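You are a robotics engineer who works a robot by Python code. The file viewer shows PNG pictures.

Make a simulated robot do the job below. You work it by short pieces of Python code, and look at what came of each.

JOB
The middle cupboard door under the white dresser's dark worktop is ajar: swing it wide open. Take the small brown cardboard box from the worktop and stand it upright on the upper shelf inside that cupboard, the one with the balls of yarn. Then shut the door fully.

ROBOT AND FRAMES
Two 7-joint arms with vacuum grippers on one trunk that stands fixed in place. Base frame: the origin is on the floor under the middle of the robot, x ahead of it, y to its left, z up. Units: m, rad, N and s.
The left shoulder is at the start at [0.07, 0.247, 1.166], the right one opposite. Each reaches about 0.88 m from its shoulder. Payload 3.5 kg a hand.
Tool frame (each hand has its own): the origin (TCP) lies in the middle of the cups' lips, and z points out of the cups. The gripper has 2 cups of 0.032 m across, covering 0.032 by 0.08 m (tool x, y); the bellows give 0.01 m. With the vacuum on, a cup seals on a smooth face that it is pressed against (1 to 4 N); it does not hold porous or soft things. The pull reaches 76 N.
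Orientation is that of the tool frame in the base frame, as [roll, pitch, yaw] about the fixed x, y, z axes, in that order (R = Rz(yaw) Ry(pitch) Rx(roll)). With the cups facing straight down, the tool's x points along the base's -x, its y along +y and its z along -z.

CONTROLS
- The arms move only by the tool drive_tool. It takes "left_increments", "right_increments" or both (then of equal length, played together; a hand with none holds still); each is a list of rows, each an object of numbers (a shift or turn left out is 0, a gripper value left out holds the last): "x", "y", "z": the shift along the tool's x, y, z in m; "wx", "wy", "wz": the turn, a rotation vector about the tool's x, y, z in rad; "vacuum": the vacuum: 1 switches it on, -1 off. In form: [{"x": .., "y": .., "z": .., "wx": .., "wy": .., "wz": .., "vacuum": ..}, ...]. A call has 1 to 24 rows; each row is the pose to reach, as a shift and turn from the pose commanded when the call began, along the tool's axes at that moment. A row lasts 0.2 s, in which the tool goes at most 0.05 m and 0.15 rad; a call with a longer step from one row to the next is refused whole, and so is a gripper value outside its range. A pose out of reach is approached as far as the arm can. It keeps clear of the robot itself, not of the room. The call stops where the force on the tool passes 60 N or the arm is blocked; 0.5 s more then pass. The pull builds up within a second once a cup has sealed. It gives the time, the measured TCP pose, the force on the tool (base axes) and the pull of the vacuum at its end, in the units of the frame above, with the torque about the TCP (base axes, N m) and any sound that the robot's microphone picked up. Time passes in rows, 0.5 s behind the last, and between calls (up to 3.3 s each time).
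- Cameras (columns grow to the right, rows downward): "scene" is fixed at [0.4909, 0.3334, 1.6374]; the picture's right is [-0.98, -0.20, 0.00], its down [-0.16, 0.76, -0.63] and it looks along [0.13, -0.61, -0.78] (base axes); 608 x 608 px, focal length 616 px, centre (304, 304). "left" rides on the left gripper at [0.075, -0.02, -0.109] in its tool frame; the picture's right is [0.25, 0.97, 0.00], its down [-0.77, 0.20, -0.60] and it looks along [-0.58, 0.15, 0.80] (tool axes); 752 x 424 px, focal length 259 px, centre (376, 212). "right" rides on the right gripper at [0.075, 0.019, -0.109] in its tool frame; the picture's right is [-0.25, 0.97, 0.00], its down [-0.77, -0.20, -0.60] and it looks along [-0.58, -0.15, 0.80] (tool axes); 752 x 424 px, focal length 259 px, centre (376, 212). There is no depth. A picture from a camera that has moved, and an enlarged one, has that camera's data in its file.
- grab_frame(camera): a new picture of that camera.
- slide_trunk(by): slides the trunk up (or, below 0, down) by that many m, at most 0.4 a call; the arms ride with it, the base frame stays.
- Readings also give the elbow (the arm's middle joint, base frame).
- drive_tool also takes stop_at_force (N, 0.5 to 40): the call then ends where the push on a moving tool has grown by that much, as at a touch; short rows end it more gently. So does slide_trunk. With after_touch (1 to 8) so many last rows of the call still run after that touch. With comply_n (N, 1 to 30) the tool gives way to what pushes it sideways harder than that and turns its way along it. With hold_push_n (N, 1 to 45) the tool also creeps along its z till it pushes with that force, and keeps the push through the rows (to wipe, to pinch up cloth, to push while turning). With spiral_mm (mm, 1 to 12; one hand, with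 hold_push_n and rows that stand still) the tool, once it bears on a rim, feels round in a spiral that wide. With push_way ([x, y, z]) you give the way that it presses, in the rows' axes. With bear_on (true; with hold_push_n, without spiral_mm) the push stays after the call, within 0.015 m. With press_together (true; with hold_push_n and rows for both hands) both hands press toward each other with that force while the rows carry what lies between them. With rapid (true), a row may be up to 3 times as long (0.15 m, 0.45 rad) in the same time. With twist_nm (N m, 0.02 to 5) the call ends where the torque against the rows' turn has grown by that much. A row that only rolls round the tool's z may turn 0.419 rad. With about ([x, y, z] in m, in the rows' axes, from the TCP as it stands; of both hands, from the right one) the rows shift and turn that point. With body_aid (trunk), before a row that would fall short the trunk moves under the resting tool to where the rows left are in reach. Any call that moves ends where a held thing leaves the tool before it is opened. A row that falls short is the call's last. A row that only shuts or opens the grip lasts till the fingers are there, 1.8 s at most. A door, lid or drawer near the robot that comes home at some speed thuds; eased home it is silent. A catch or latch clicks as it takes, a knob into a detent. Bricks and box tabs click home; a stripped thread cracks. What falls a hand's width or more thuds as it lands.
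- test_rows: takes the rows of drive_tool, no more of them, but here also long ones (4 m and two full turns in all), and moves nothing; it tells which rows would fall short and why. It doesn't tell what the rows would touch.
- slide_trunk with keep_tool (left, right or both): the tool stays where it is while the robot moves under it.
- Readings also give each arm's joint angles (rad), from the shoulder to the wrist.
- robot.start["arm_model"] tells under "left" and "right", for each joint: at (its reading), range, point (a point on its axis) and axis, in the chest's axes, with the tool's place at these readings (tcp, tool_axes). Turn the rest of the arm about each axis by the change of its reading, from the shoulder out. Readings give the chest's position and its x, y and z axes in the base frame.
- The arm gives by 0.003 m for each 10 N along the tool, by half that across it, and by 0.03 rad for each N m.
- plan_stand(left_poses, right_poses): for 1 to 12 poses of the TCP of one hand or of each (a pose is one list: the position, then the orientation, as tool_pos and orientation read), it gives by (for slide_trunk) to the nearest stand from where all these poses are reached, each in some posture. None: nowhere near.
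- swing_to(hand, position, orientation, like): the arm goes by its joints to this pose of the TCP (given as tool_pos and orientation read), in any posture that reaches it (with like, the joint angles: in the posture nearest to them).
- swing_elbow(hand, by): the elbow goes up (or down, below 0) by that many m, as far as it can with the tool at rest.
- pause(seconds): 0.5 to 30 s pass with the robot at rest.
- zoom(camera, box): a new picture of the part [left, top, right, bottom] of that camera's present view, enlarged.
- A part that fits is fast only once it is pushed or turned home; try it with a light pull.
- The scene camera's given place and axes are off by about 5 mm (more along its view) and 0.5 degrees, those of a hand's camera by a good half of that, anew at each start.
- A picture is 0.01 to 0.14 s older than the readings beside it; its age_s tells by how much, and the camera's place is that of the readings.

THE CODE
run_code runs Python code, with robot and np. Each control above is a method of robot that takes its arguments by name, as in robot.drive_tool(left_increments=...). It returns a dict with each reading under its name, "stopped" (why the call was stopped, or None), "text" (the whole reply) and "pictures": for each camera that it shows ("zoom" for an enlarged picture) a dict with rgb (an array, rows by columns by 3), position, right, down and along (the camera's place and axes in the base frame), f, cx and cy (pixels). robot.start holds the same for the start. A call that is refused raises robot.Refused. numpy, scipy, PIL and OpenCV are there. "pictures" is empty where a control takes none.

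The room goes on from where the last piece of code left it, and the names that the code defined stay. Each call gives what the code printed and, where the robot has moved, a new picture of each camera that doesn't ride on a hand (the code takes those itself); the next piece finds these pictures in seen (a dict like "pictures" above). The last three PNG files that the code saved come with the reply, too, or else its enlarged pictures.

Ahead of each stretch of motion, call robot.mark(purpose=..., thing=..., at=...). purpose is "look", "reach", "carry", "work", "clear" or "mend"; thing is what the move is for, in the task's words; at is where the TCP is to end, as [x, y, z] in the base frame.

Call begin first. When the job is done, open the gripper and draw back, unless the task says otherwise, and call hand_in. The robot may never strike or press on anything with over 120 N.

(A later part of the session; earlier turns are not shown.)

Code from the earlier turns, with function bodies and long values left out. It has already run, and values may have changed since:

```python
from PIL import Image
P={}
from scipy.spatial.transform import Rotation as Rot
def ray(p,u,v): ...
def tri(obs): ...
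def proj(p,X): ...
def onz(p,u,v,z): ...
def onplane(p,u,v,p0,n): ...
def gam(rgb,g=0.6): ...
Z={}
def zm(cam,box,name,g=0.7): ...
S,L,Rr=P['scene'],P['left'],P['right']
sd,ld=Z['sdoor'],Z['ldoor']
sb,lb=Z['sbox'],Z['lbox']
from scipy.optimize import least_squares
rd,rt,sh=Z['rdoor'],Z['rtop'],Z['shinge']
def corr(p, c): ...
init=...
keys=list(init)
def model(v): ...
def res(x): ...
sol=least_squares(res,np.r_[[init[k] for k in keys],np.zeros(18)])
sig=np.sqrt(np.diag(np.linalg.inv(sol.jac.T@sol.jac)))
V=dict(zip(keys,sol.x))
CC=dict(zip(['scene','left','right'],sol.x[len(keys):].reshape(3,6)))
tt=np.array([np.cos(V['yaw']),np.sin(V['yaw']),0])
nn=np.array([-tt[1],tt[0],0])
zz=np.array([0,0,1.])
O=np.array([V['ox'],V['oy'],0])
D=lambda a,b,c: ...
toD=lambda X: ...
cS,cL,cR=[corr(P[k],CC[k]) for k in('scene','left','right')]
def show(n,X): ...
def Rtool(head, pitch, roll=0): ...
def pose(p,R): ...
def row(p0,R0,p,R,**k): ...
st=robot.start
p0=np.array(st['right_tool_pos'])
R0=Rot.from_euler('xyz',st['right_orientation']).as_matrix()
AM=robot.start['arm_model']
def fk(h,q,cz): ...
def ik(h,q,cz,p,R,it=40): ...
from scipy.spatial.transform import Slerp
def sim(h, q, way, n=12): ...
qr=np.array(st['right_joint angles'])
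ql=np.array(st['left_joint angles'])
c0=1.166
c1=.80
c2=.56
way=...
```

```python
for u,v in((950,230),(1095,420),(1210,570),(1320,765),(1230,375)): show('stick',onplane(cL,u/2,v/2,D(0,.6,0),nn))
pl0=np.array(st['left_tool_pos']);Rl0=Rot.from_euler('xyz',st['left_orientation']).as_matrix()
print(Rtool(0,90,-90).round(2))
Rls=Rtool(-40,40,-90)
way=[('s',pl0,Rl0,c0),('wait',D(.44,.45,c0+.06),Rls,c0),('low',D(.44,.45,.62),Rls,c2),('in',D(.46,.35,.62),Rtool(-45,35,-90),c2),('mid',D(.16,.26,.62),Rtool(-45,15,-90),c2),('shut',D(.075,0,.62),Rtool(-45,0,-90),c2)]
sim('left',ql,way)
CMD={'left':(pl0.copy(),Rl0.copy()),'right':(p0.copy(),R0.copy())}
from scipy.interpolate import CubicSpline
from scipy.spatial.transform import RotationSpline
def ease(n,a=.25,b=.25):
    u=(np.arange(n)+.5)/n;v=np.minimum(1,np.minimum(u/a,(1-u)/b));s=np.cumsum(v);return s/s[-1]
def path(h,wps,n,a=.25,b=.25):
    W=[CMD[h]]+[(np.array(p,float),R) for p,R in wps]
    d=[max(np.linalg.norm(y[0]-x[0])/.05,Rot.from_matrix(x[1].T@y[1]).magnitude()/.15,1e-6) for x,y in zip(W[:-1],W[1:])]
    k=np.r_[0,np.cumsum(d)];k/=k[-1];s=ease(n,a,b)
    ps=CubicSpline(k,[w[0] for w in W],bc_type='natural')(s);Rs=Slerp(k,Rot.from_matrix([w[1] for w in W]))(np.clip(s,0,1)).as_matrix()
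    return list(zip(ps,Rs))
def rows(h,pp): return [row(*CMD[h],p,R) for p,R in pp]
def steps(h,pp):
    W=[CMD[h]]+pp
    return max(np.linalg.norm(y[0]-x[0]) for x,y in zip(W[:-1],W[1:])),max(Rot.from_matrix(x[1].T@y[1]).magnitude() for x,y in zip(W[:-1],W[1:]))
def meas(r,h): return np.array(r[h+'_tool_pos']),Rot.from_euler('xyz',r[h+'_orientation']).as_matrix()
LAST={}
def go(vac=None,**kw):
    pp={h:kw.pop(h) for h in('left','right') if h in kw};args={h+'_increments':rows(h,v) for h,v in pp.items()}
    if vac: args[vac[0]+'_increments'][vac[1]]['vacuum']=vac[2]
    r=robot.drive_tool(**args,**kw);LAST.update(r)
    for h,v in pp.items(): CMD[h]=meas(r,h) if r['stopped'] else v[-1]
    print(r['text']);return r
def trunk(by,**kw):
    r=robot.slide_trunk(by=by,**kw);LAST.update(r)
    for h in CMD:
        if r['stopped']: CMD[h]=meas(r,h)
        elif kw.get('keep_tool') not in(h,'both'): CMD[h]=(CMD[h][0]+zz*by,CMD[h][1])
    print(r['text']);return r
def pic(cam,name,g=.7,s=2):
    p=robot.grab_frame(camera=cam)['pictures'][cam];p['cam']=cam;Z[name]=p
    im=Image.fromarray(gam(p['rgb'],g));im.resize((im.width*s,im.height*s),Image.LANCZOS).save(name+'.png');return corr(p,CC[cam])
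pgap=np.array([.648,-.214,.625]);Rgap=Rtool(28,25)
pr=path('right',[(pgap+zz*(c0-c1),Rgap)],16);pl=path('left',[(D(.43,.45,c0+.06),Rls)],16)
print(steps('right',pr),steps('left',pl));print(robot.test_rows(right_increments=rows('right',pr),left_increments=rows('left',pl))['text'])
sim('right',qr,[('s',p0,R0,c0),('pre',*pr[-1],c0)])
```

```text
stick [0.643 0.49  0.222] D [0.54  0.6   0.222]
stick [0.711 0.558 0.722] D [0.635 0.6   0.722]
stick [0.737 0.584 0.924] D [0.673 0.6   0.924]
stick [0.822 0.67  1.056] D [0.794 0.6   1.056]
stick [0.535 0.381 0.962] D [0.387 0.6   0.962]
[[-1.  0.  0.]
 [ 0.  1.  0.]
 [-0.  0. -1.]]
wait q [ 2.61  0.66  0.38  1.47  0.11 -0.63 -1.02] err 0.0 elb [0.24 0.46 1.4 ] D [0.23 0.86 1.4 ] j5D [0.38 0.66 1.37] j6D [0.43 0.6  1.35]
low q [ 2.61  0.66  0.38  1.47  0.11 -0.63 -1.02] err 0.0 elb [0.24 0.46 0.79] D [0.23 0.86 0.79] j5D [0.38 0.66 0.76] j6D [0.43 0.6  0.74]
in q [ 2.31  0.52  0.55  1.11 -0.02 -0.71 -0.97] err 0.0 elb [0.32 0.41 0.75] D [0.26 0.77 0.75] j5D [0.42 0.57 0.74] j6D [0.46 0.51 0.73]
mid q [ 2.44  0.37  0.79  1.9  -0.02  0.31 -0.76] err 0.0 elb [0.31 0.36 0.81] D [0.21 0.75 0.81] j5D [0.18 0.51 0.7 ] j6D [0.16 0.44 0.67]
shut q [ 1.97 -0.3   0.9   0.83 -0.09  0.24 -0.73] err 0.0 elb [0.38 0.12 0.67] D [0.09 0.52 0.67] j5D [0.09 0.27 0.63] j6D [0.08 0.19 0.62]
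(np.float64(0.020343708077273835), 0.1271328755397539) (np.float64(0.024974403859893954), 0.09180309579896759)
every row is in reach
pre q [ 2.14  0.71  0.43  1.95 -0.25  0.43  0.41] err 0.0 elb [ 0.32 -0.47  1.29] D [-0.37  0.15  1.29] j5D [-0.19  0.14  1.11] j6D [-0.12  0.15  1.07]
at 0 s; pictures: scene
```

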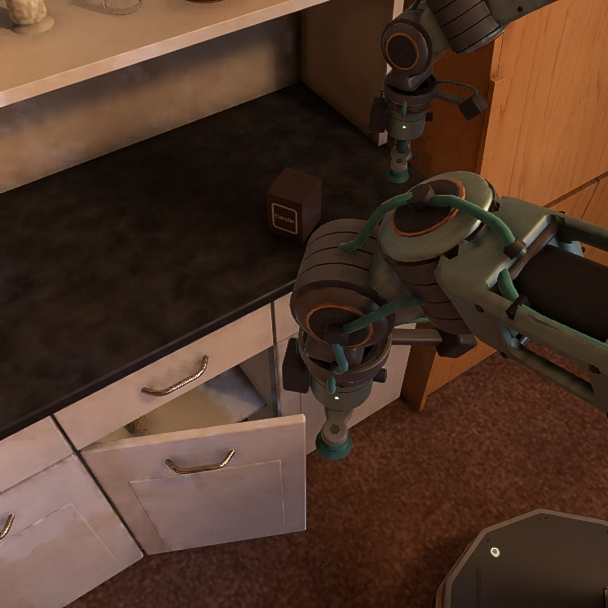

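```python
robot.mark(purpose='reach',thing='middle cupboard door',at=pgap.tolist())
r=go(right=pr,left=pl)
def armD(h):
    _,_,pts,_=fk(h,LAST[h+'_joint angles'],LAST['chest position'][2])
    print(h,'elbD',toD(pts[3]).round(3),'j5D',toD(pts[4]).round(3),'j6D',toD(pts[5]).round(3),'tcpD',toD(LAST[h+'_tool_pos']).round(3))
armD('right');armD('left')
r1=pic('right','r1');l1=pic('left','l1')
```

```text
time: 3.7
left_tool_pos: [0.6708, 0.307, 1.2255]
left_orientation: [-3.139, 0.869, 2.445]
left_ft_force: [0.0, 0.6, -0.3]
left_torque: [0.02, -0.01, 0.02]
left_pull: 0.1
left_joint angles: [2.637, 0.653, 0.36, 1.511, 0.103, -0.611, -0.993]
left_elbow: [0.2373, 0.4532, 1.4062]
right_tool_pos: [0.6492, -0.2131, 0.9917]
right_orientation: [2.005, -0.004, 2.063]
right_ft_force: [-0.4, -0.1, 0.3]
right_torque: [0.01, 0.01, 0.03]
right_pull: 0.1
right_joint angles: [2.149, 0.703, 0.422, 1.946, -0.26, 0.421, 0.415]
right_elbow: [0.3199, -0.468, 1.2961]
left joints allow a turn about the tool's z of: [2.793, -4.538]
right joints allow a turn about the tool's z of: [2.793, -4.014]
trunk travel left (down, up): [-0.662, 0.178]
chest position: [0.0014, 0.001, 1.1661]
chest axes: [[1.0, 0.0, -0.0001], [0.0, 1.0, -0.0001], [0.0001, 0.0001, 1.0]]
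right elbD [-0.367  0.154  1.296] j5D [-0.184  0.14   1.114] j6D [-0.12   0.151  1.073] tcpD [0.045 0.1   0.992]
left elbD [0.228 0.864 1.406] j5D [0.375 0.656 1.371] j6D [0.417 0.595 1.349] tcpD [0.429 0.451 1.226]
at 4 s; pictures: scene, r1.png, l1.png
```

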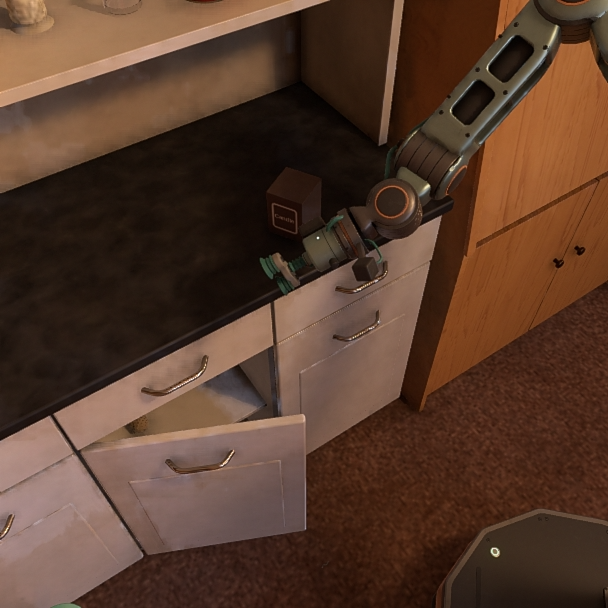

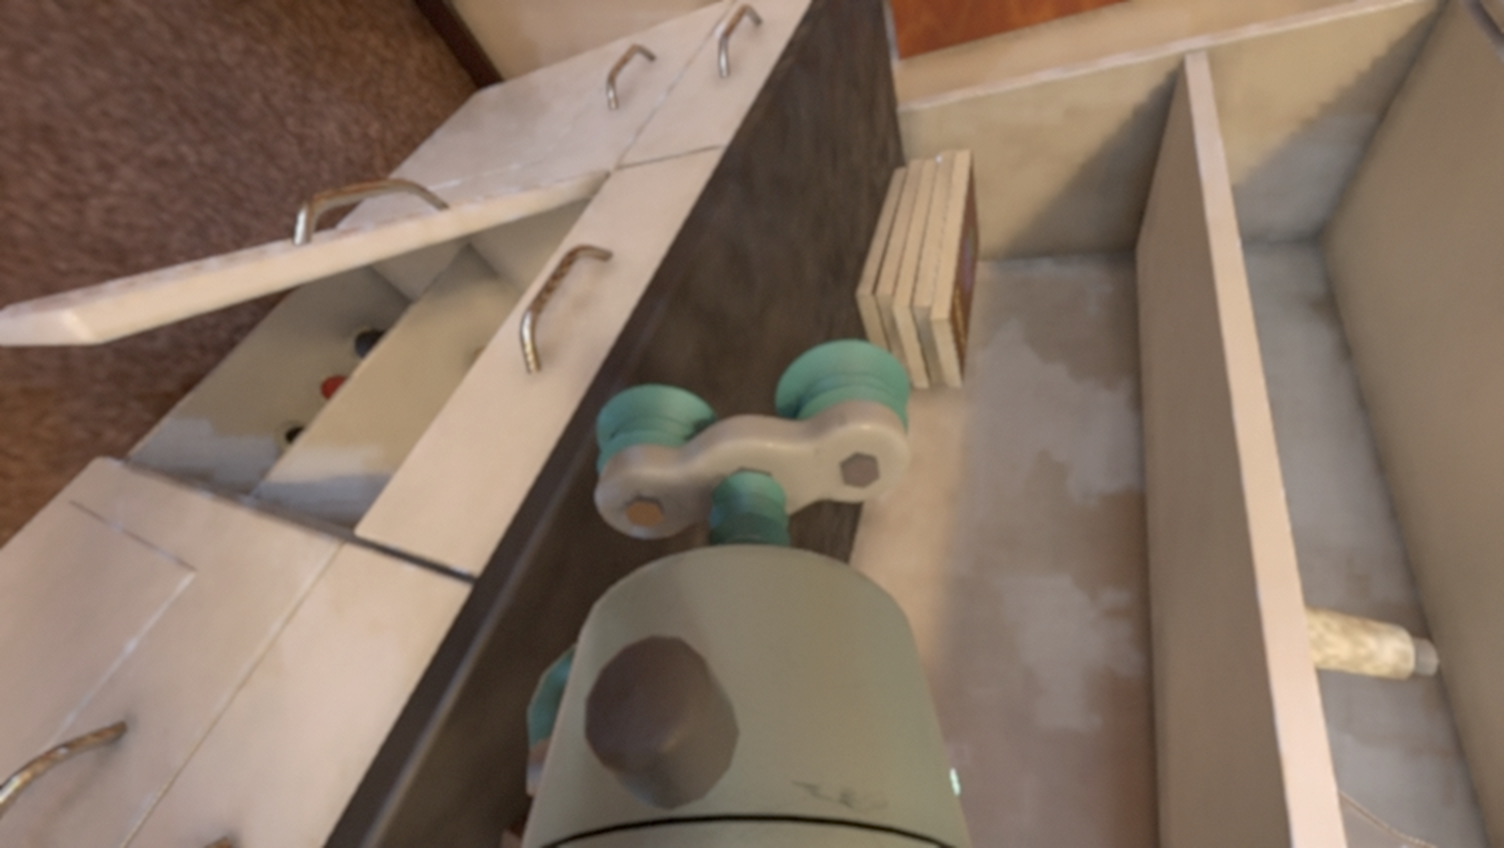

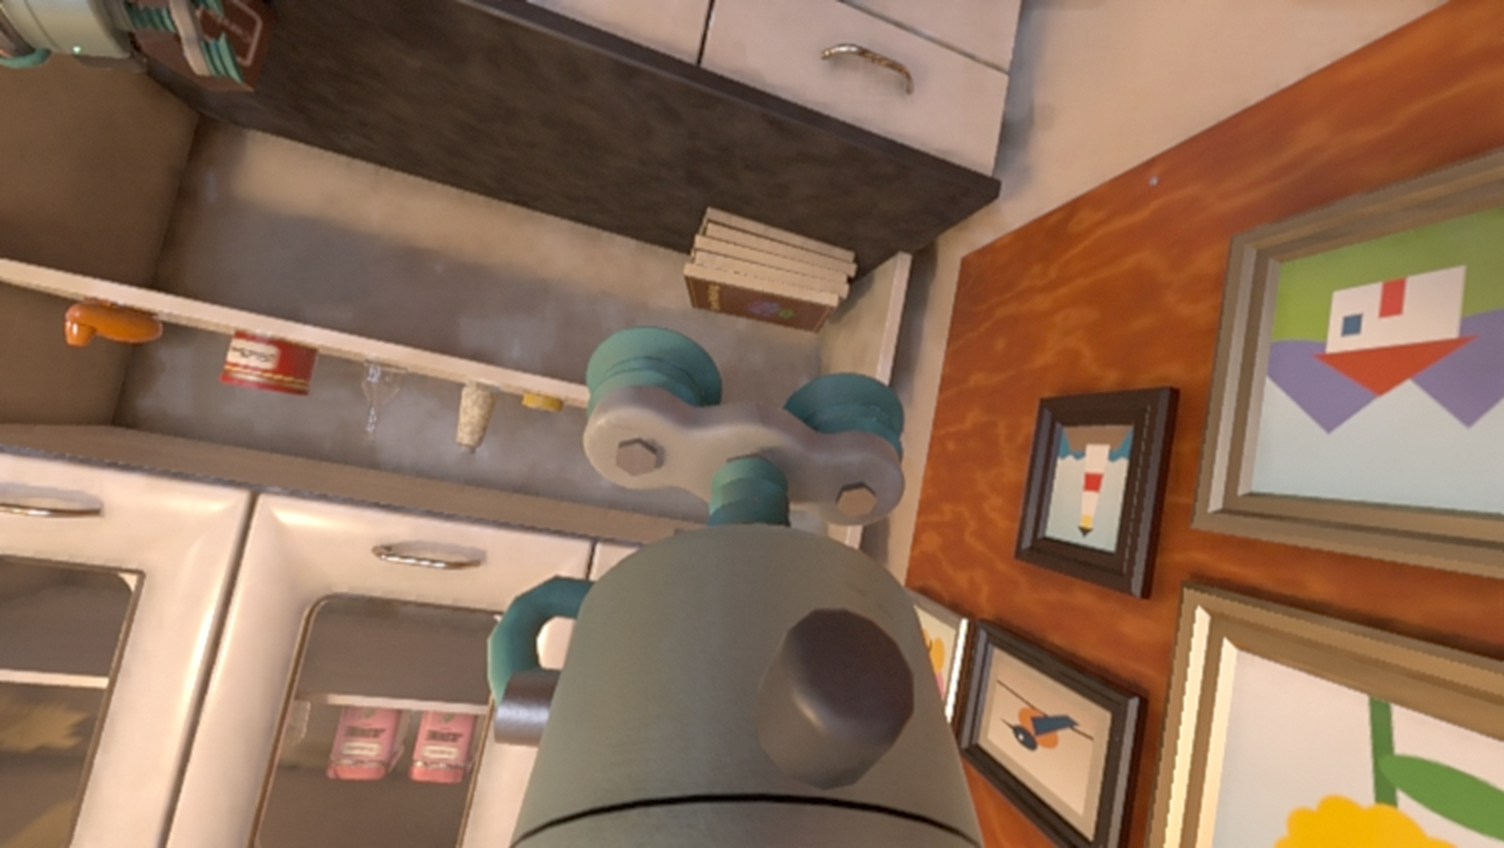

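```python
F=np.array([V['fx'],V['fy'],V['zdt']])
for nme,X in(('F',F),('drawer corner',D(0,0,V['zd'])),('drawer corner L',D(V['W'],0,V['zd'])),('shelf',D(V['st'],V['sn'],V['sz']))): print(nme,np.array(proj(r1,X))*2)
csd,cld=corr(sd,CC['scene']),corr(ld,CC['left'])
X,e=tri([(csd,447,270),(cld,377,117),(r1,253/2,496/2)]);show('shelf corner',X);print(e)
show('door inner top corner',onz(r1,98/2,342/2,.666));show('door outer top corner',onz(r1,58/2,308/2,.664))
show('drawer handle out',onz(r1,540/2,285/2,.743))
show('shelf far',onz(r1,470/2,245/2,X[2]))
s1=pic('scene','s1')
_,_,pts,axs=fk('right',LAST['right_joint angles'],1.166)
print(axs[4]@nn,[np.array(proj(s1,pts[4]+axs[4]*d))*2 for d in(-.06,0,.06)])
```

```text
F [ 64.3558 305.1263]
drawer corner [356.9103 525.7211]
drawer corner L [614.6304 167.1088]
shelf [253.8657 491.6047]
shelf corner [ 0.728 -0.351  0.365] D [ 0.003 -0.053  0.365]
[[-0.2, 1.3], [-1.3, -0.5], [0.2, -0.4]]
door inner top corner [ 0.603 -0.191  0.666] D [0.029 0.149 0.666]
door outer top corner [ 0.595 -0.175  0.664] D [0.034 0.166 0.664]
drawer handle out [ 0.796 -0.163  0.743] D [0.185 0.031 0.743]
shelf far [ 1.004 -0.081  0.365] D [ 0.389 -0.058  0.365]
0.9520769897732387 [array([791.613 , 279.3661]), array([862.02  , 326.5929]), array([935.3504, 375.7806])]
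at 4 s; pictures: s1.png
```

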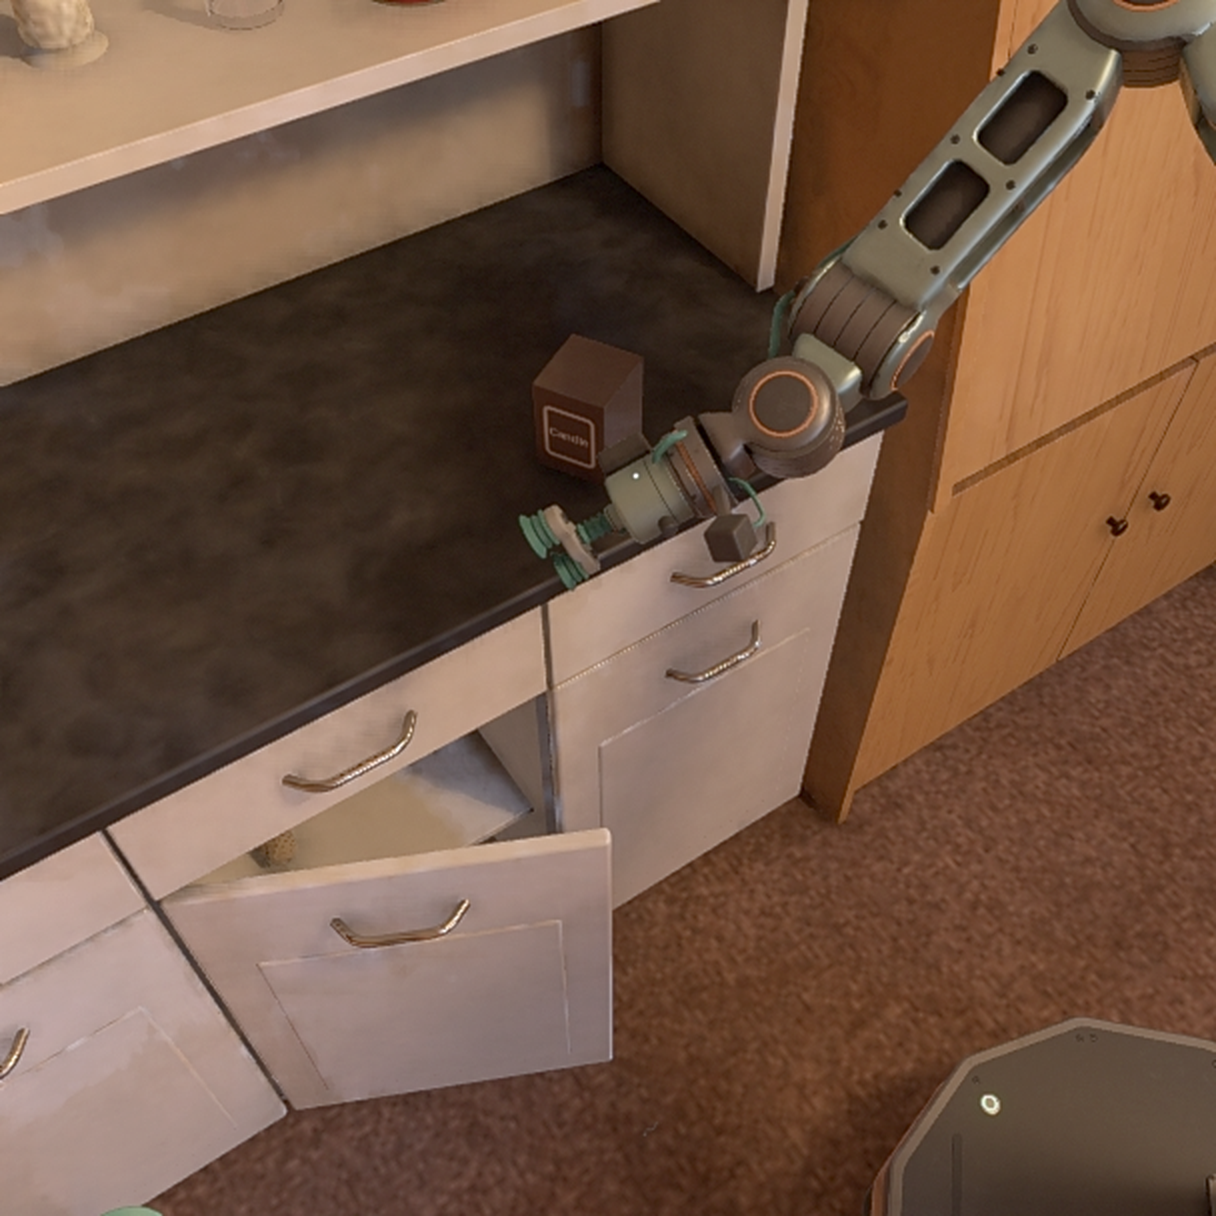

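```python
r=trunk(c1-c0);armD('right');armD('left')
r2=pic('right','r2');l2=pic('left','l2')
```

```text
time: 8.8
left_tool_pos: [0.6705, 0.3056, 0.8606]
left_orientation: [-3.139, 0.869, 2.445]
left_ft_force: [0.3, 0.3, 0.2]
left_torque: [-0.01, -0.02, 0.0]
left_pull: 0.1
left_joint angles: [2.634, 0.663, 0.382, 1.513, 0.131, -0.609, -1.009]
left_elbow: [0.236, 0.4575, 1.0393]
right_tool_pos: [0.6484, -0.2126, 0.625]
right_orientation: [2.005, -0.004, 2.065]
right_ft_force: [0.6, 0.6, -0.7]
right_torque: [0.01, -0.01, -0.01]
right_pull: 0.0
right_joint angles: [2.145, 0.709, 0.428, 1.948, -0.257, 0.419, 0.412]
right_elbow: [0.3181, -0.4695, 0.9317]
trunk travel left (down, up): [-0.296, 0.544]
chest position: [-0.0004, -0.0008, 0.7997]
chest axes: [[1.0, 0.0, -0.0002], [0.0, 1.0, 0.0], [0.0002, 0.0, 1.0]]
right elbD [-0.369  0.153  0.928] j5D [-0.185  0.14   0.747] j6D [-0.12   0.151  0.706] tcpD [0.045 0.101 0.625]
left elbD [0.229 0.866 1.038] j5D [0.374 0.655 1.006] j6D [0.417 0.595 0.983] tcpD [0.428 0.451 0.861]
at 9 s; pictures: scene, r2.png, l2.png
```

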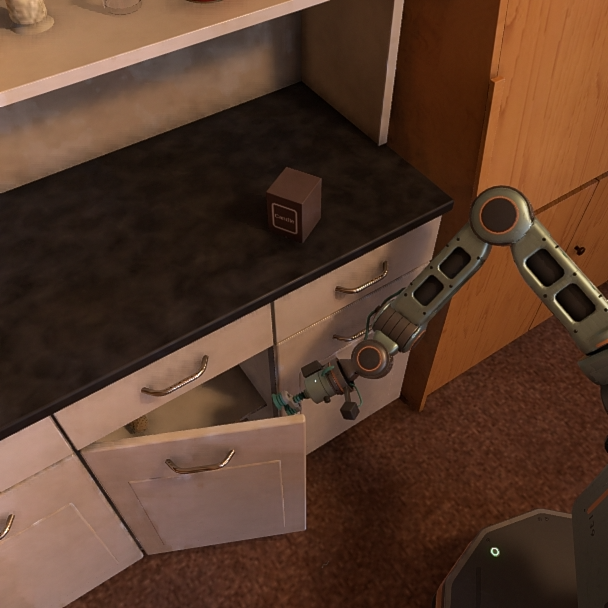

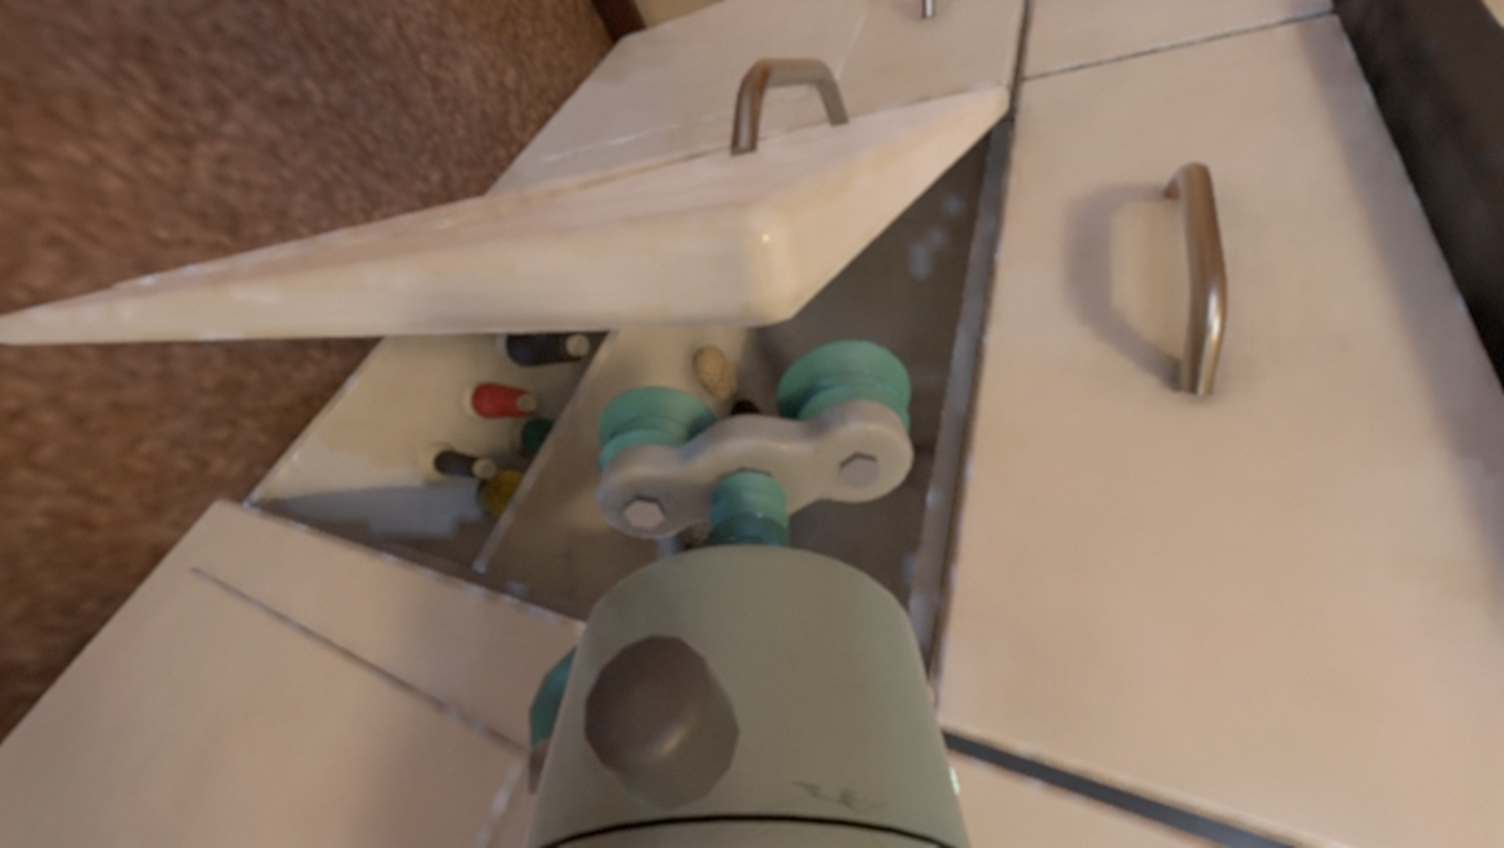

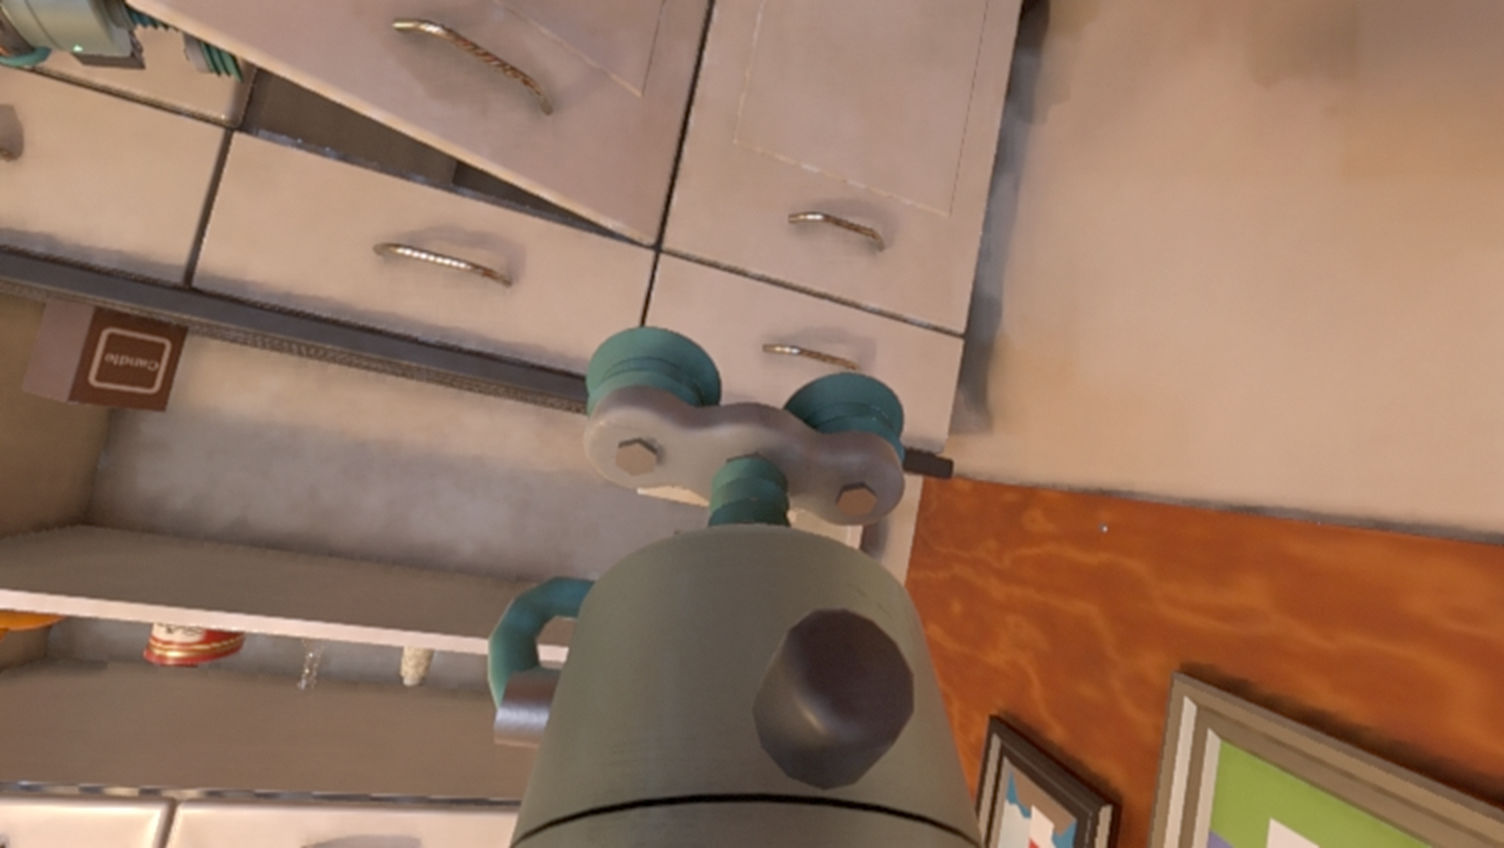

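```python
zm('left',[0,130,120,220],'lbox2',.6);zm('scene',[240,150,350,260],'sbox2',.5);zm('right',[200,150,400,320],'rin',.6)
A=D(.39,0,0)
def doorpose(th,rad,z,R,side):
    # side=+1: pushing the inner face, -1: the outer face
    a=np.radians(th);u=-tt*np.cos(a)+nn*np.sin(a);m=tt*np.sin(a)+nn*np.cos(a)
    d=R.T@(m*side);sup=.024*abs(d[1])+.016*np.hypot(d[0],d[1])
    return A+u*rad+m*((-.018 if side>0 else 0)-side*sup)+zz*z,R
def openpose(th):
    s=(th-25)/71
    return doorpose(th,.352,.622,Rtool(28+10*s,25-13*s),1)
pp=path('right',[openpose(th) for th in np.arange(28,85,7)],24,.25,.25)
print(steps('right',pp),robot.test_rows(right_increments=rows('right',pp[1::2]+[openpose(96)]))['text'])
sim('right',LAST['right_joint angles'],[('s',*CMD['right'],c1)]+[(str(th),*openpose(th),c1) for th in(40,60,84,96)])
robot.mark(purpose='work',thing='middle cupboard door',at=openpose(96)[0].tolist())
r=go(right=pp);armD('right')
r3=pic('right','r3');l3=pic('left','l3')
```

```text
lbox2 (424, 752, 3) 1220.9 1771.4 386.3
sbox2 (608, 608, 3) 3407.7 353.7 851.2
rin (424, 752, 3) 646.3 565.6 154.6
(np.float64(0.021714571376391573), 0.01434596932121576) every row is in reach
40 q [ 2.06  0.53  0.55  2.05 -0.26  0.69  0.45] err 0.0 elb [ 0.36 -0.41  0.93] D [-0.3   0.16  0.93] j5D [-0.13  0.21  0.74] j6D [-0.07  0.24  0.69]
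60 q [ 1.95  0.26  0.73  1.94 -0.15  0.85  0.59] err 0.0 elb [ 0.4  -0.32  0.91] D [-0.2   0.2   0.91] j5D [-0.04  0.29  0.73] j6D [0.01 0.33 0.68]
84 q [ 1.8  -0.05  0.86  1.46 -0.04  0.71  0.67] err 0.0 elb [ 0.42 -0.21  0.86] D [-0.11  0.27  0.86] j5D [0.09 0.34 0.71] j6D [0.14 0.38 0.67]
96 q [ 1.68 -0.22  0.86  1.05 -0.06  0.51  0.66] err 0.0 elb [ 0.41 -0.15  0.82] D [-0.07  0.31  0.82] j5D [0.15 0.35 0.7 ] j6D [0.22 0.38 0.66]
time: 13.8
left_tool_pos: [0.6722, 0.3065, 0.8603]
left_orientation: [-3.137, 0.869, 2.445]
left_ft_force: [-0.7, 0.1, -0.4]
left_torque: [0.02, 0.02, 0.0]
left_pull: 0.0
left_joint angles: [2.632, 0.663, 0.382, 1.513, 0.131, -0.607, -1.009]
left_elbow: [0.2359, 0.457, 1.039]
right_tool_pos: [0.6699, 0.1597, 0.6228]
right_orientation: [1.816, 0.001, 2.206]
right_ft_force: [0.1, -0.5, 0.0]
right_torque: [0.0, 0.06, 0.02]
right_pull: 0.1
right_joint angles: [1.805, -0.054, 0.857, 1.461, -0.051, 0.714, 0.677]
right_elbow: [0.4199, -0.2043, 0.8617]
right joints allow a turn about the tool's z of: [4.363, -1.047]
trunk travel left (down, up): [-0.296, 0.544]
chest position: [-0.0005, -0.0006, 0.7997]
chest axes: [[1.0, 0.0, -0.0002], [0.0, 1.0, -0.0002], [0.0002, 0.0002, 1.0]]
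right elbD [-0.109  0.269  0.863] j5D [0.087 0.344 0.714] j6D [0.142 0.376 0.669] tcpD [0.324 0.348 0.623]
at 14 s; pictures: scene, rin.png, r3.png, l3.png
```

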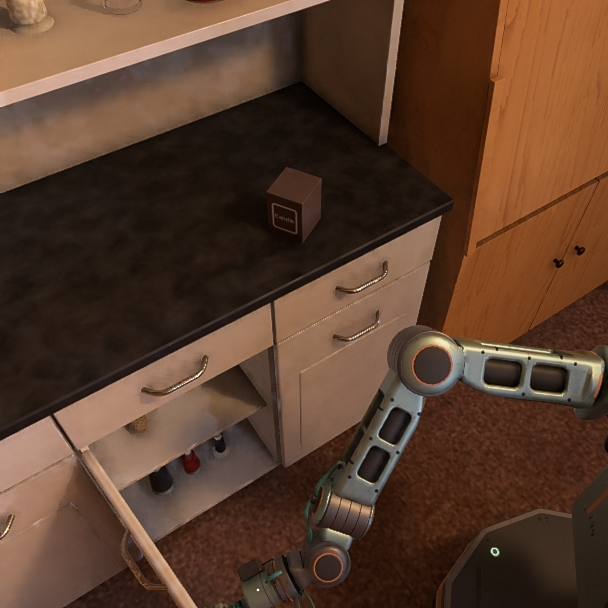

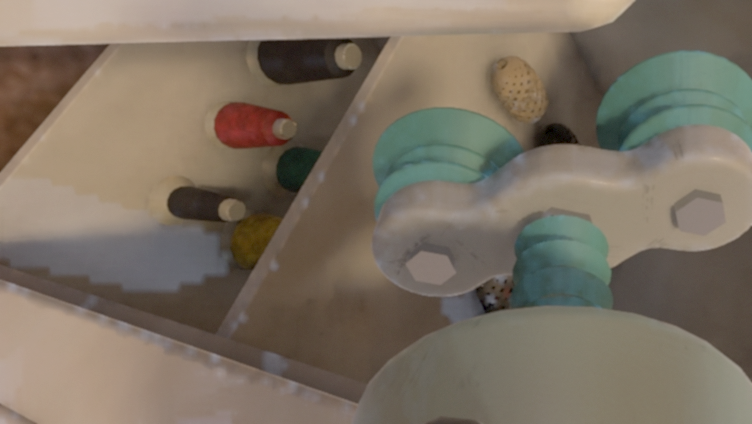

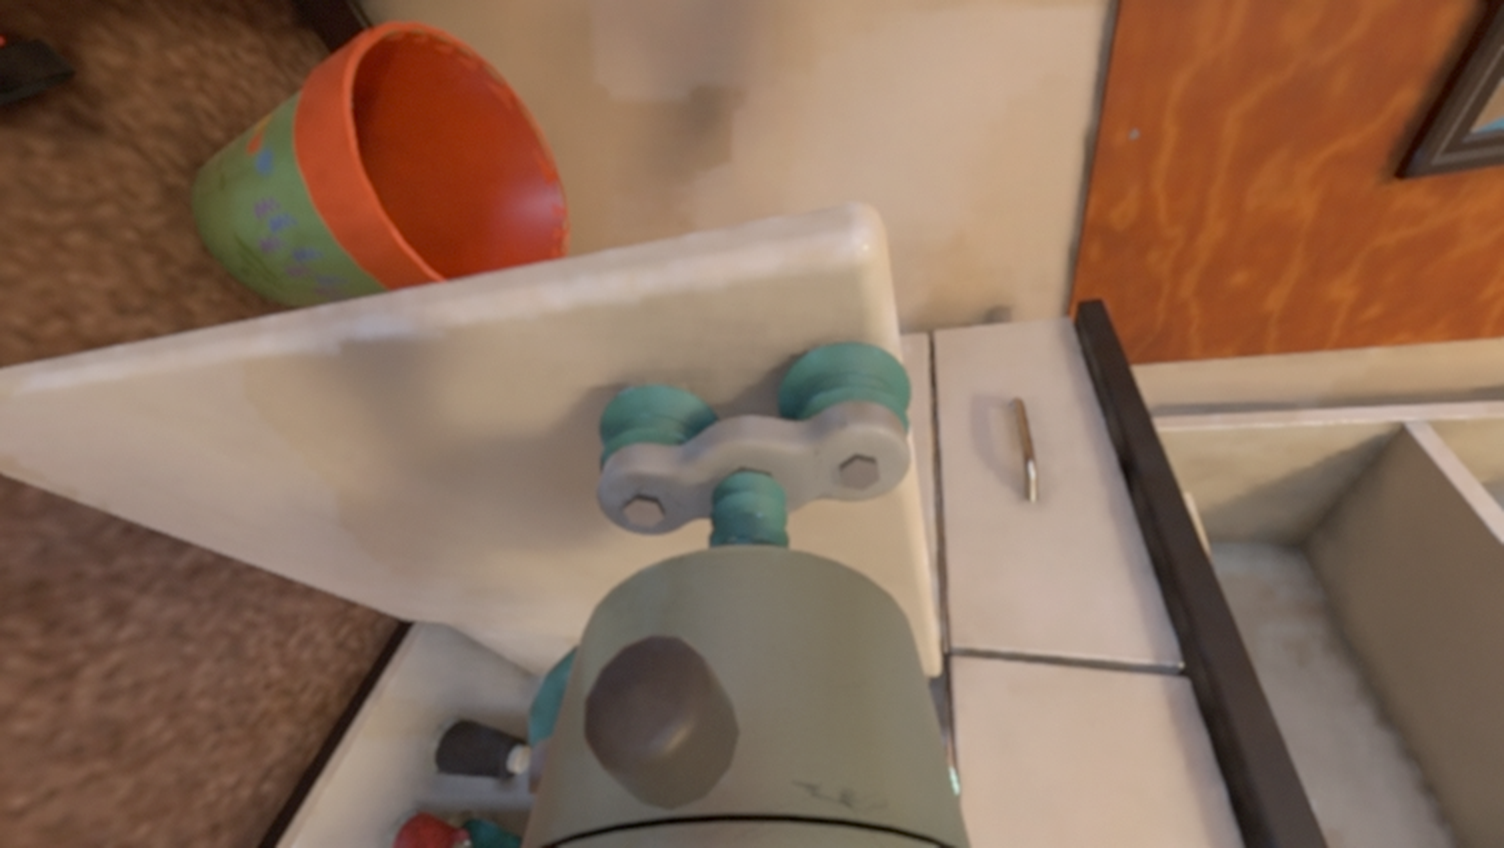

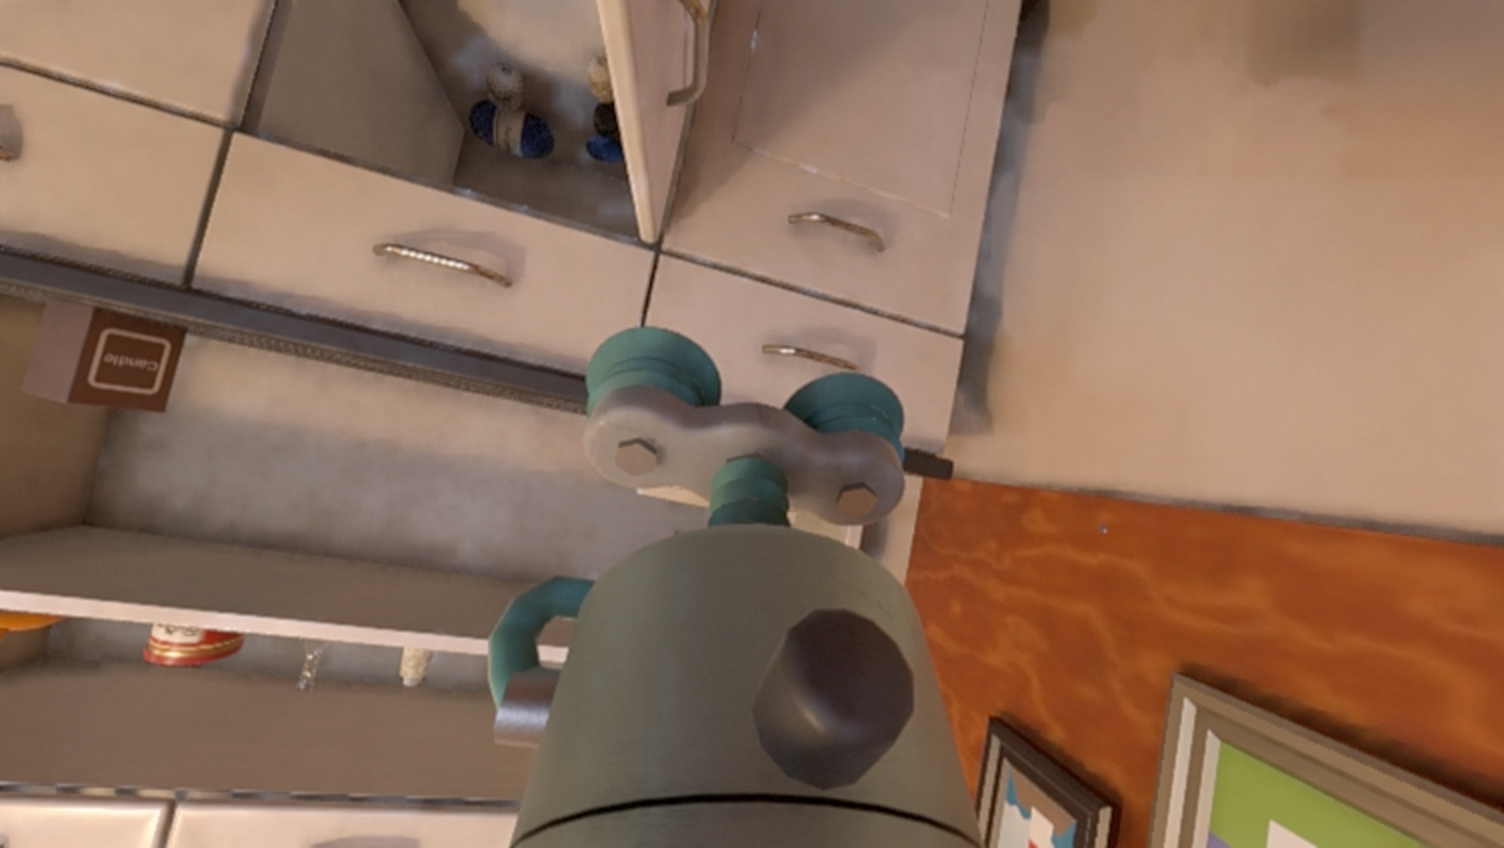

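```python
r=go(right=[openpose(th) for th in np.linspace(85,96,12)],stop_at_force=6);armD('right')
zm('left',[180,0,360,110],'lin',.6);zm('scene',[70,330,310,570],'sin',.6)
Image.fromarray(gam(Z['lbox2']['rgb'])).save('lbox2b.png')
```

```text
time: 17.2
left_tool_pos: [0.6723, 0.3066, 0.8602]
left_orientation: [-3.137, 0.869, 2.445]
left_ft_force: [0.7, 0.3, -0.6]
left_torque: [-0.04, -0.01, 0.03]
left_pull: 0.1
left_joint angles: [2.632, 0.663, 0.382, 1.513, 0.131, -0.607, -1.009]
left_elbow: [0.2359, 0.457, 1.039]
right_tool_pos: [0.7186, 0.218, 0.6232]
right_orientation: [1.782, -0.002, 2.238]
right_ft_force: [0.4, -0.3, 0.2]
right_torque: [0.03, 0.02, -0.02]
right_pull: 0.0
right_joint angles: [1.691, -0.22, 0.86, 1.061, -0.061, 0.51, 0.674]
right_elbow: [0.4139, -0.1479, 0.8216]
right joints allow a turn about the tool's z of: [3.665, -4.014]
trunk travel left (down, up): [-0.296, 0.544]
chest position: [-0.0004, -0.0006, 0.7997]
chest axes: [[1.0, 0.0, -0.0003], [0.0, 1.0, -0.0003], [0.0003, 0.0003, 1.0]]
right elbD [-0.073  0.315  0.821] j5D [0.151 0.355 0.7  ] j6D [0.215 0.377 0.662] tcpD [0.4   0.355 0.623]
lin (424, 752, 3) 998.9 784.6 817.2
sin (608, 608, 3) 1561.8 592.8 -65.9
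at 17 s; pictures: scene, lin.png, sin.png, lbox2b.png
```

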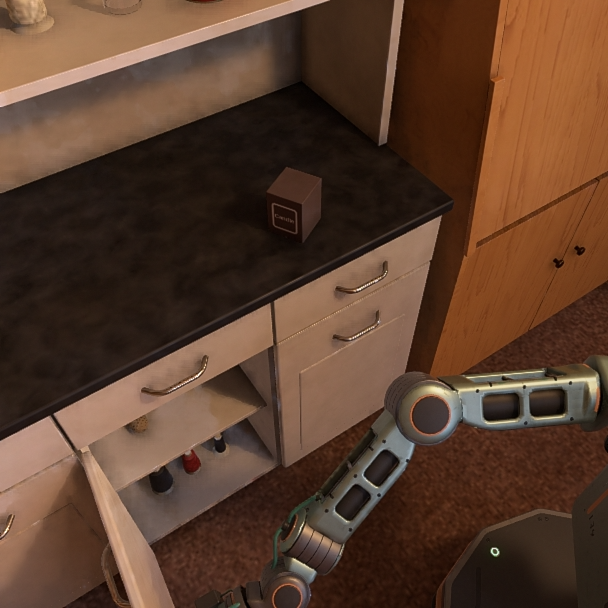

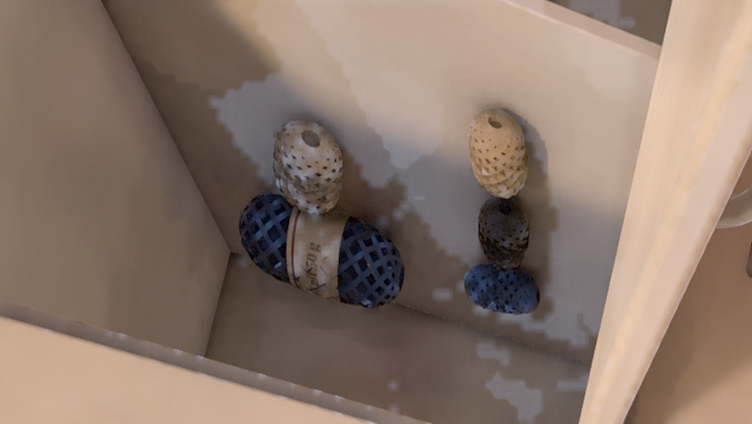

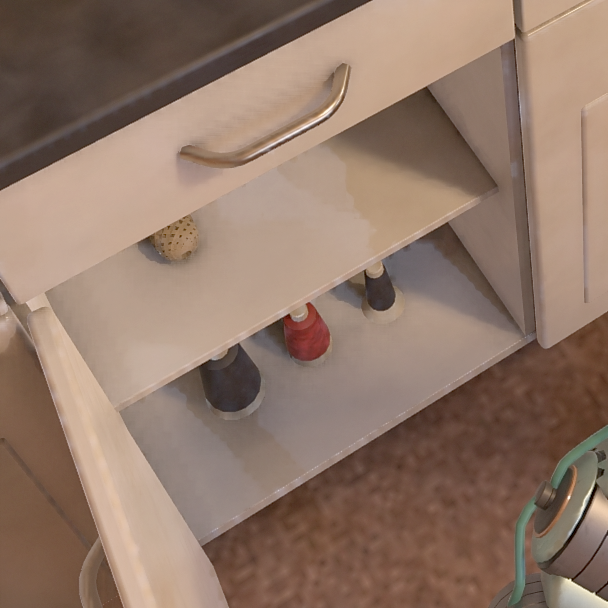

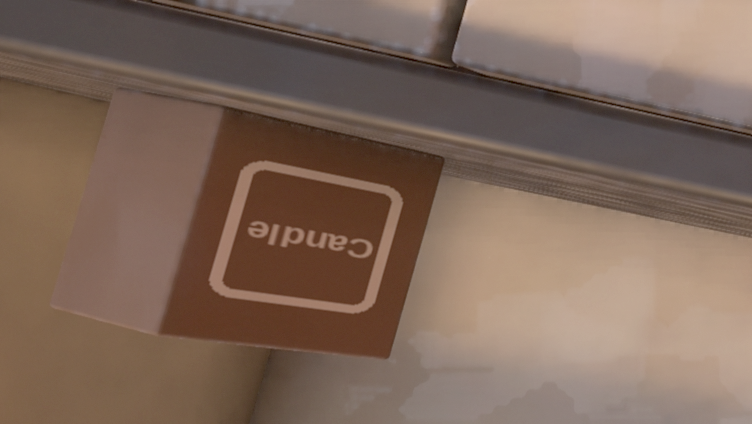

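```python
for k,p in Z.items(): p['cam']={'s':'scene','l':'left','r':'right'}[k[0]]
model0=model
def model(v):
    pts,lines=model0(v)
    t=np.array([np.cos(v['yaw']),np.sin(v['yaw']),0]);n=np.array([-t[1],t[0],0]);z=zz;o=np.array([v['ox'],v['oy'],0])
    D=lambda a,b,c:o+a*t+b*n+c*z
    a=np.array([np.cos(v['ba']),np.sin(v['ba']),0]);b=np.array([-a[1],a[0],0])
    B=lambda i,j,k:np.array([v['bx'],v['by'],v['zt']])+i*a*v['bw']/2+j*b*v['bd']/2+k*z*v['bh']
    l=Z['lbox2'];SC=D(v['st'],v['sn'],v['sz'])
    pts+=[(l,115,88,B(-1,-1,0),4),(l,226,106,B(-1,1,0),4),(l,444,158,B(1,1,0),4),(l,51,308,B(-1,-1,1),4),(l,159,335,B(-1,1,1),4),(l,389,359,B(1,1,1),4),
      (Z['l2'],234/2,132/2,D(0,0,v['zd']),1),(Z['l2'],654/2,251/2,D(v['W'],0,v['zd']),1),
      (Z['r1'],356/2,531/2,D(0,0,v['zd']),1),(Z['r1'],613/2,172/2,D(v['W'],0,v['zd']),1),
      (Z['r2'],941/2,727/2,D(0,0,v['zd']),2),(Z['r2'],1023/2,81/2,D(v['W'],0,v['zd']),1.5),
      (Z['r1'],253/2,496/2,SC,1),(Z['rin'],230,337,SC,2.5),(Z['sin'],497,186,SC,1.5)]
    lines+=[(Z['sin'],116,405,SC,t,1.5),(Z['lin'],658,61,SC,t,3),(Z['lin'],505,1,SC,t,3),(Z['rin'],402,37,SC,t,3)]
    return pts,lines
sol=least_squares(res,sol.x);sig=np.sqrt(np.diag(np.linalg.inv(sol.jac.T@sol.jac)))
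V=dict(zip(keys,sol.x));CC=dict(zip(['scene','left','right'],sol.x[len(keys):].reshape(3,6)))
print({k:(round(float(V[k]),4),round(float(s),4)) for k,s in zip(keys,sig)});print(CC,np.abs(sol.fun).max())
tt=np.array([np.cos(V['yaw']),np.sin(V['yaw']),0]);nn=np.array([-tt[1],tt[0],0]);O=np.array([V['ox'],V['oy'],0]);A=D(.39,0,0)
cz=lambda k:corr(Z[k],CC[Z[k]['cam']])
for u,v in((309,139),(495,122)): show('yarn front',onz(cz('lin'),u,v,V['sz']+.025))
show('back corner',onz(cz('lin'),230,252,V['sz']))
ba=np.degrees(V['ba']);Rb=Rtool(ba,0);av=Rb[:,2]
pface=np.array([V['bx'],V['by'],V['zt']+V['bh']/2])-av*V['bw']/2;show('face',pface)
pre=pface-av*.035
wps=[(D(.25,.33,.68),Rtool(30,10)),(D(0.0,.19,.87),Rtool(5,3)),(D(-.125,.04,pface[2]+.012),Rtool(ba+5,0)),(pre,Rb)]
pp=path('right',wps,24,.2,.3);print(steps('right',pp),robot.test_rows(right_increments=rows('right',pp))['text'])
sim('right',LAST['right_joint angles'],[('s',*CMD['right'],c1)]+[(str(toD(p).round(3)),p,R,c1) for p,R in pp[1::2]],3)
```

```text
{'yaw': (0.7867, 0.0027), 'ox': (0.6875, 0.0008), 'oy': (-0.3173, 0.0011), 'zd': (0.6683, 0.0013), 'W': (0.3917, 0.0013), 'zt': (0.8491, 0.0015), 'ne': (0.02, 0.0016), 'zdt': (0.659, 0.0029), 'zdb': (0.0893, 0.0059), 'hx': (0.9618, 0.0022), 'hy': (-0.0389, 0.0015), 'fx': (0.5965, 0.0012), 'fy': (-0.1748, 0.0013), 'st': (0.0051, 0.001), 'sn': (-0.0483, 0.002), 'sz': (0.3732, 0.0028), 'h1': (0.1355, 0.0014), 'h2': (0.256, 0.0015), 'hz': (0.7404, 0.0019), 'bx': (0.6732, 0.0006), 'by': (-0.4646, 0.0014), 'ba': (-0.279, 0.0052), 'bw': (0.0686, 0.0005), 'bd': (0.0735, 0.0007), 'bh': (0.0943, 0.0007), 'nb': (-0.4822, 0.0027), 'tr': (-0.3873, 0.0023), 'ds1': (0.136, 0.0017), 'ds2': (0.2563, 0.0019), 'dhz': (0.581, 0.0038)}
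{'scene': array([-0.0037, -0.0008, -0.0052, -0.0011,  0.0011,  0.0059]), 'left': array([-0.0005, -0.0022,  0.0025,  0.0014, -0.002 ,  0.0003]), 'right': array([-0.0009, -0.0038,  0.0009, -0.0023, -0.    ,  0.0023])} 1.5982489454725293
yarn front [ 0.934 -0.373  0.398] D [ 0.134 -0.214  0.398]
yarn front [ 0.967 -0.21   0.398] D [ 0.273 -0.122  0.398]
back corner [ 1.03  -0.656  0.373] D [ 0.002 -0.482  0.373]
face [ 0.64  -0.455  0.896] D [-0.131 -0.064  0.896]
(np.float64(0.04531847048835712), 0.06215885838063518) every row is in reach
[0.384 0.352 0.628] q [ 1.73 -0.18  0.86  1.17 -0.06  0.58  0.67] err 0.0 elb [ 0.42 -0.16  0.83] D [-0.08  0.3   0.83] j5D [0.14 0.35 0.71] j6D [0.2  0.38 0.67]
[0.332 0.345 0.645] q [ 1.82 -0.06  0.88  1.45 -0.04  0.76  0.68] err 0.0 elb [ 0.42 -0.2   0.87] D [-0.11  0.27  0.87] j5D [0.09 0.35 0.73] j6D [0.15 0.38 0.68]
[0.256 0.331 0.677] q [1.93 0.11 0.91 1.79 0.02 0.96 0.71] err 0.0 elb [ 0.41 -0.26  0.91] D [-0.15  0.24  0.91] j5D [0.03 0.34 0.76] j6D [0.08 0.38 0.71]
[0.186 0.31  0.721] q [1.99 0.29 1.04 2.04 0.29 1.13 0.82] err 0.0 elb [ 0.4  -0.32  0.93] D [-0.21  0.2   0.93] j5D [-0.03  0.34  0.8 ] j6D [0.01 0.38 0.75]
[0.123 0.279 0.773] q [1.9  0.46 1.41 2.2  0.99 1.2  1.18] err 0.0 elb [ 0.39 -0.38  0.9 ] D [-0.26  0.17  0.9 ] j5D [-0.08  0.35  0.87] j6D [-0.05  0.37  0.8 ]
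[0.062 0.24  0.825] q [2.1  0.51 1.39 2.32 1.43 1.09 1.67] err 0.0 elb [ 0.35 -0.39  0.96] D [-0.29  0.18  0.96] j5D [-0.12  0.37  0.91] j6D [-0.1   0.34  0.84]
[0.002 0.191 0.869] q [2.26 0.69 1.36 2.39 1.41 0.99 1.63] err 0.0 elb [ 0.3  -0.45  0.98] D [-0.37  0.18  0.98] j5D [-0.17  0.34  0.95] j6D [-0.14  0.31  0.88]
[-0.061  0.133  0.898] q [2.3  0.95 1.4  2.39 1.34 0.93 1.39] err 0.0 elb [ 0.25 -0.52  0.95] D [-0.45  0.17  0.95] j5D [-0.23  0.3   0.97] j6D [-0.19  0.27  0.9 ]
[-0.111  0.067  0.909] q [2.26 1.17 1.43 2.31 1.14 0.94 1.02] err 0.0 elb [ 0.2  -0.56  0.9 ] D [-0.52  0.17  0.9 ] j5D [-0.28  0.24  0.96] j6D [-0.22  0.22  0.91]
[-0.135  0.013  0.905] q [2.19 1.29 1.41 2.2  0.88 0.95 0.71] err 0.0 elb [ 0.18 -0.58  0.87] D [-0.55  0.17  0.87] j5D [-0.3   0.19  0.95] j6D [-0.24  0.17  0.9 ]
[-0.145 -0.022  0.899] q [2.15 1.33 1.38 2.12 0.71 0.94 0.55] err 0.0 elb [ 0.17 -0.59  0.86] D [-0.56  0.18  0.86] j5D [-0.31  0.16  0.93] j6D [-0.24  0.14  0.9 ]
[-0.148 -0.033  0.896] q [2.14 1.33 1.37 2.1  0.66 0.93 0.5 ] err 0.0 elb [ 0.17 -0.59  0.86] D [-0.56  0.18  0.86] j5D [-0.31  0.15  0.93] j6D [-0.24  0.13  0.9 ]
at 17 s; pictures: scene
```

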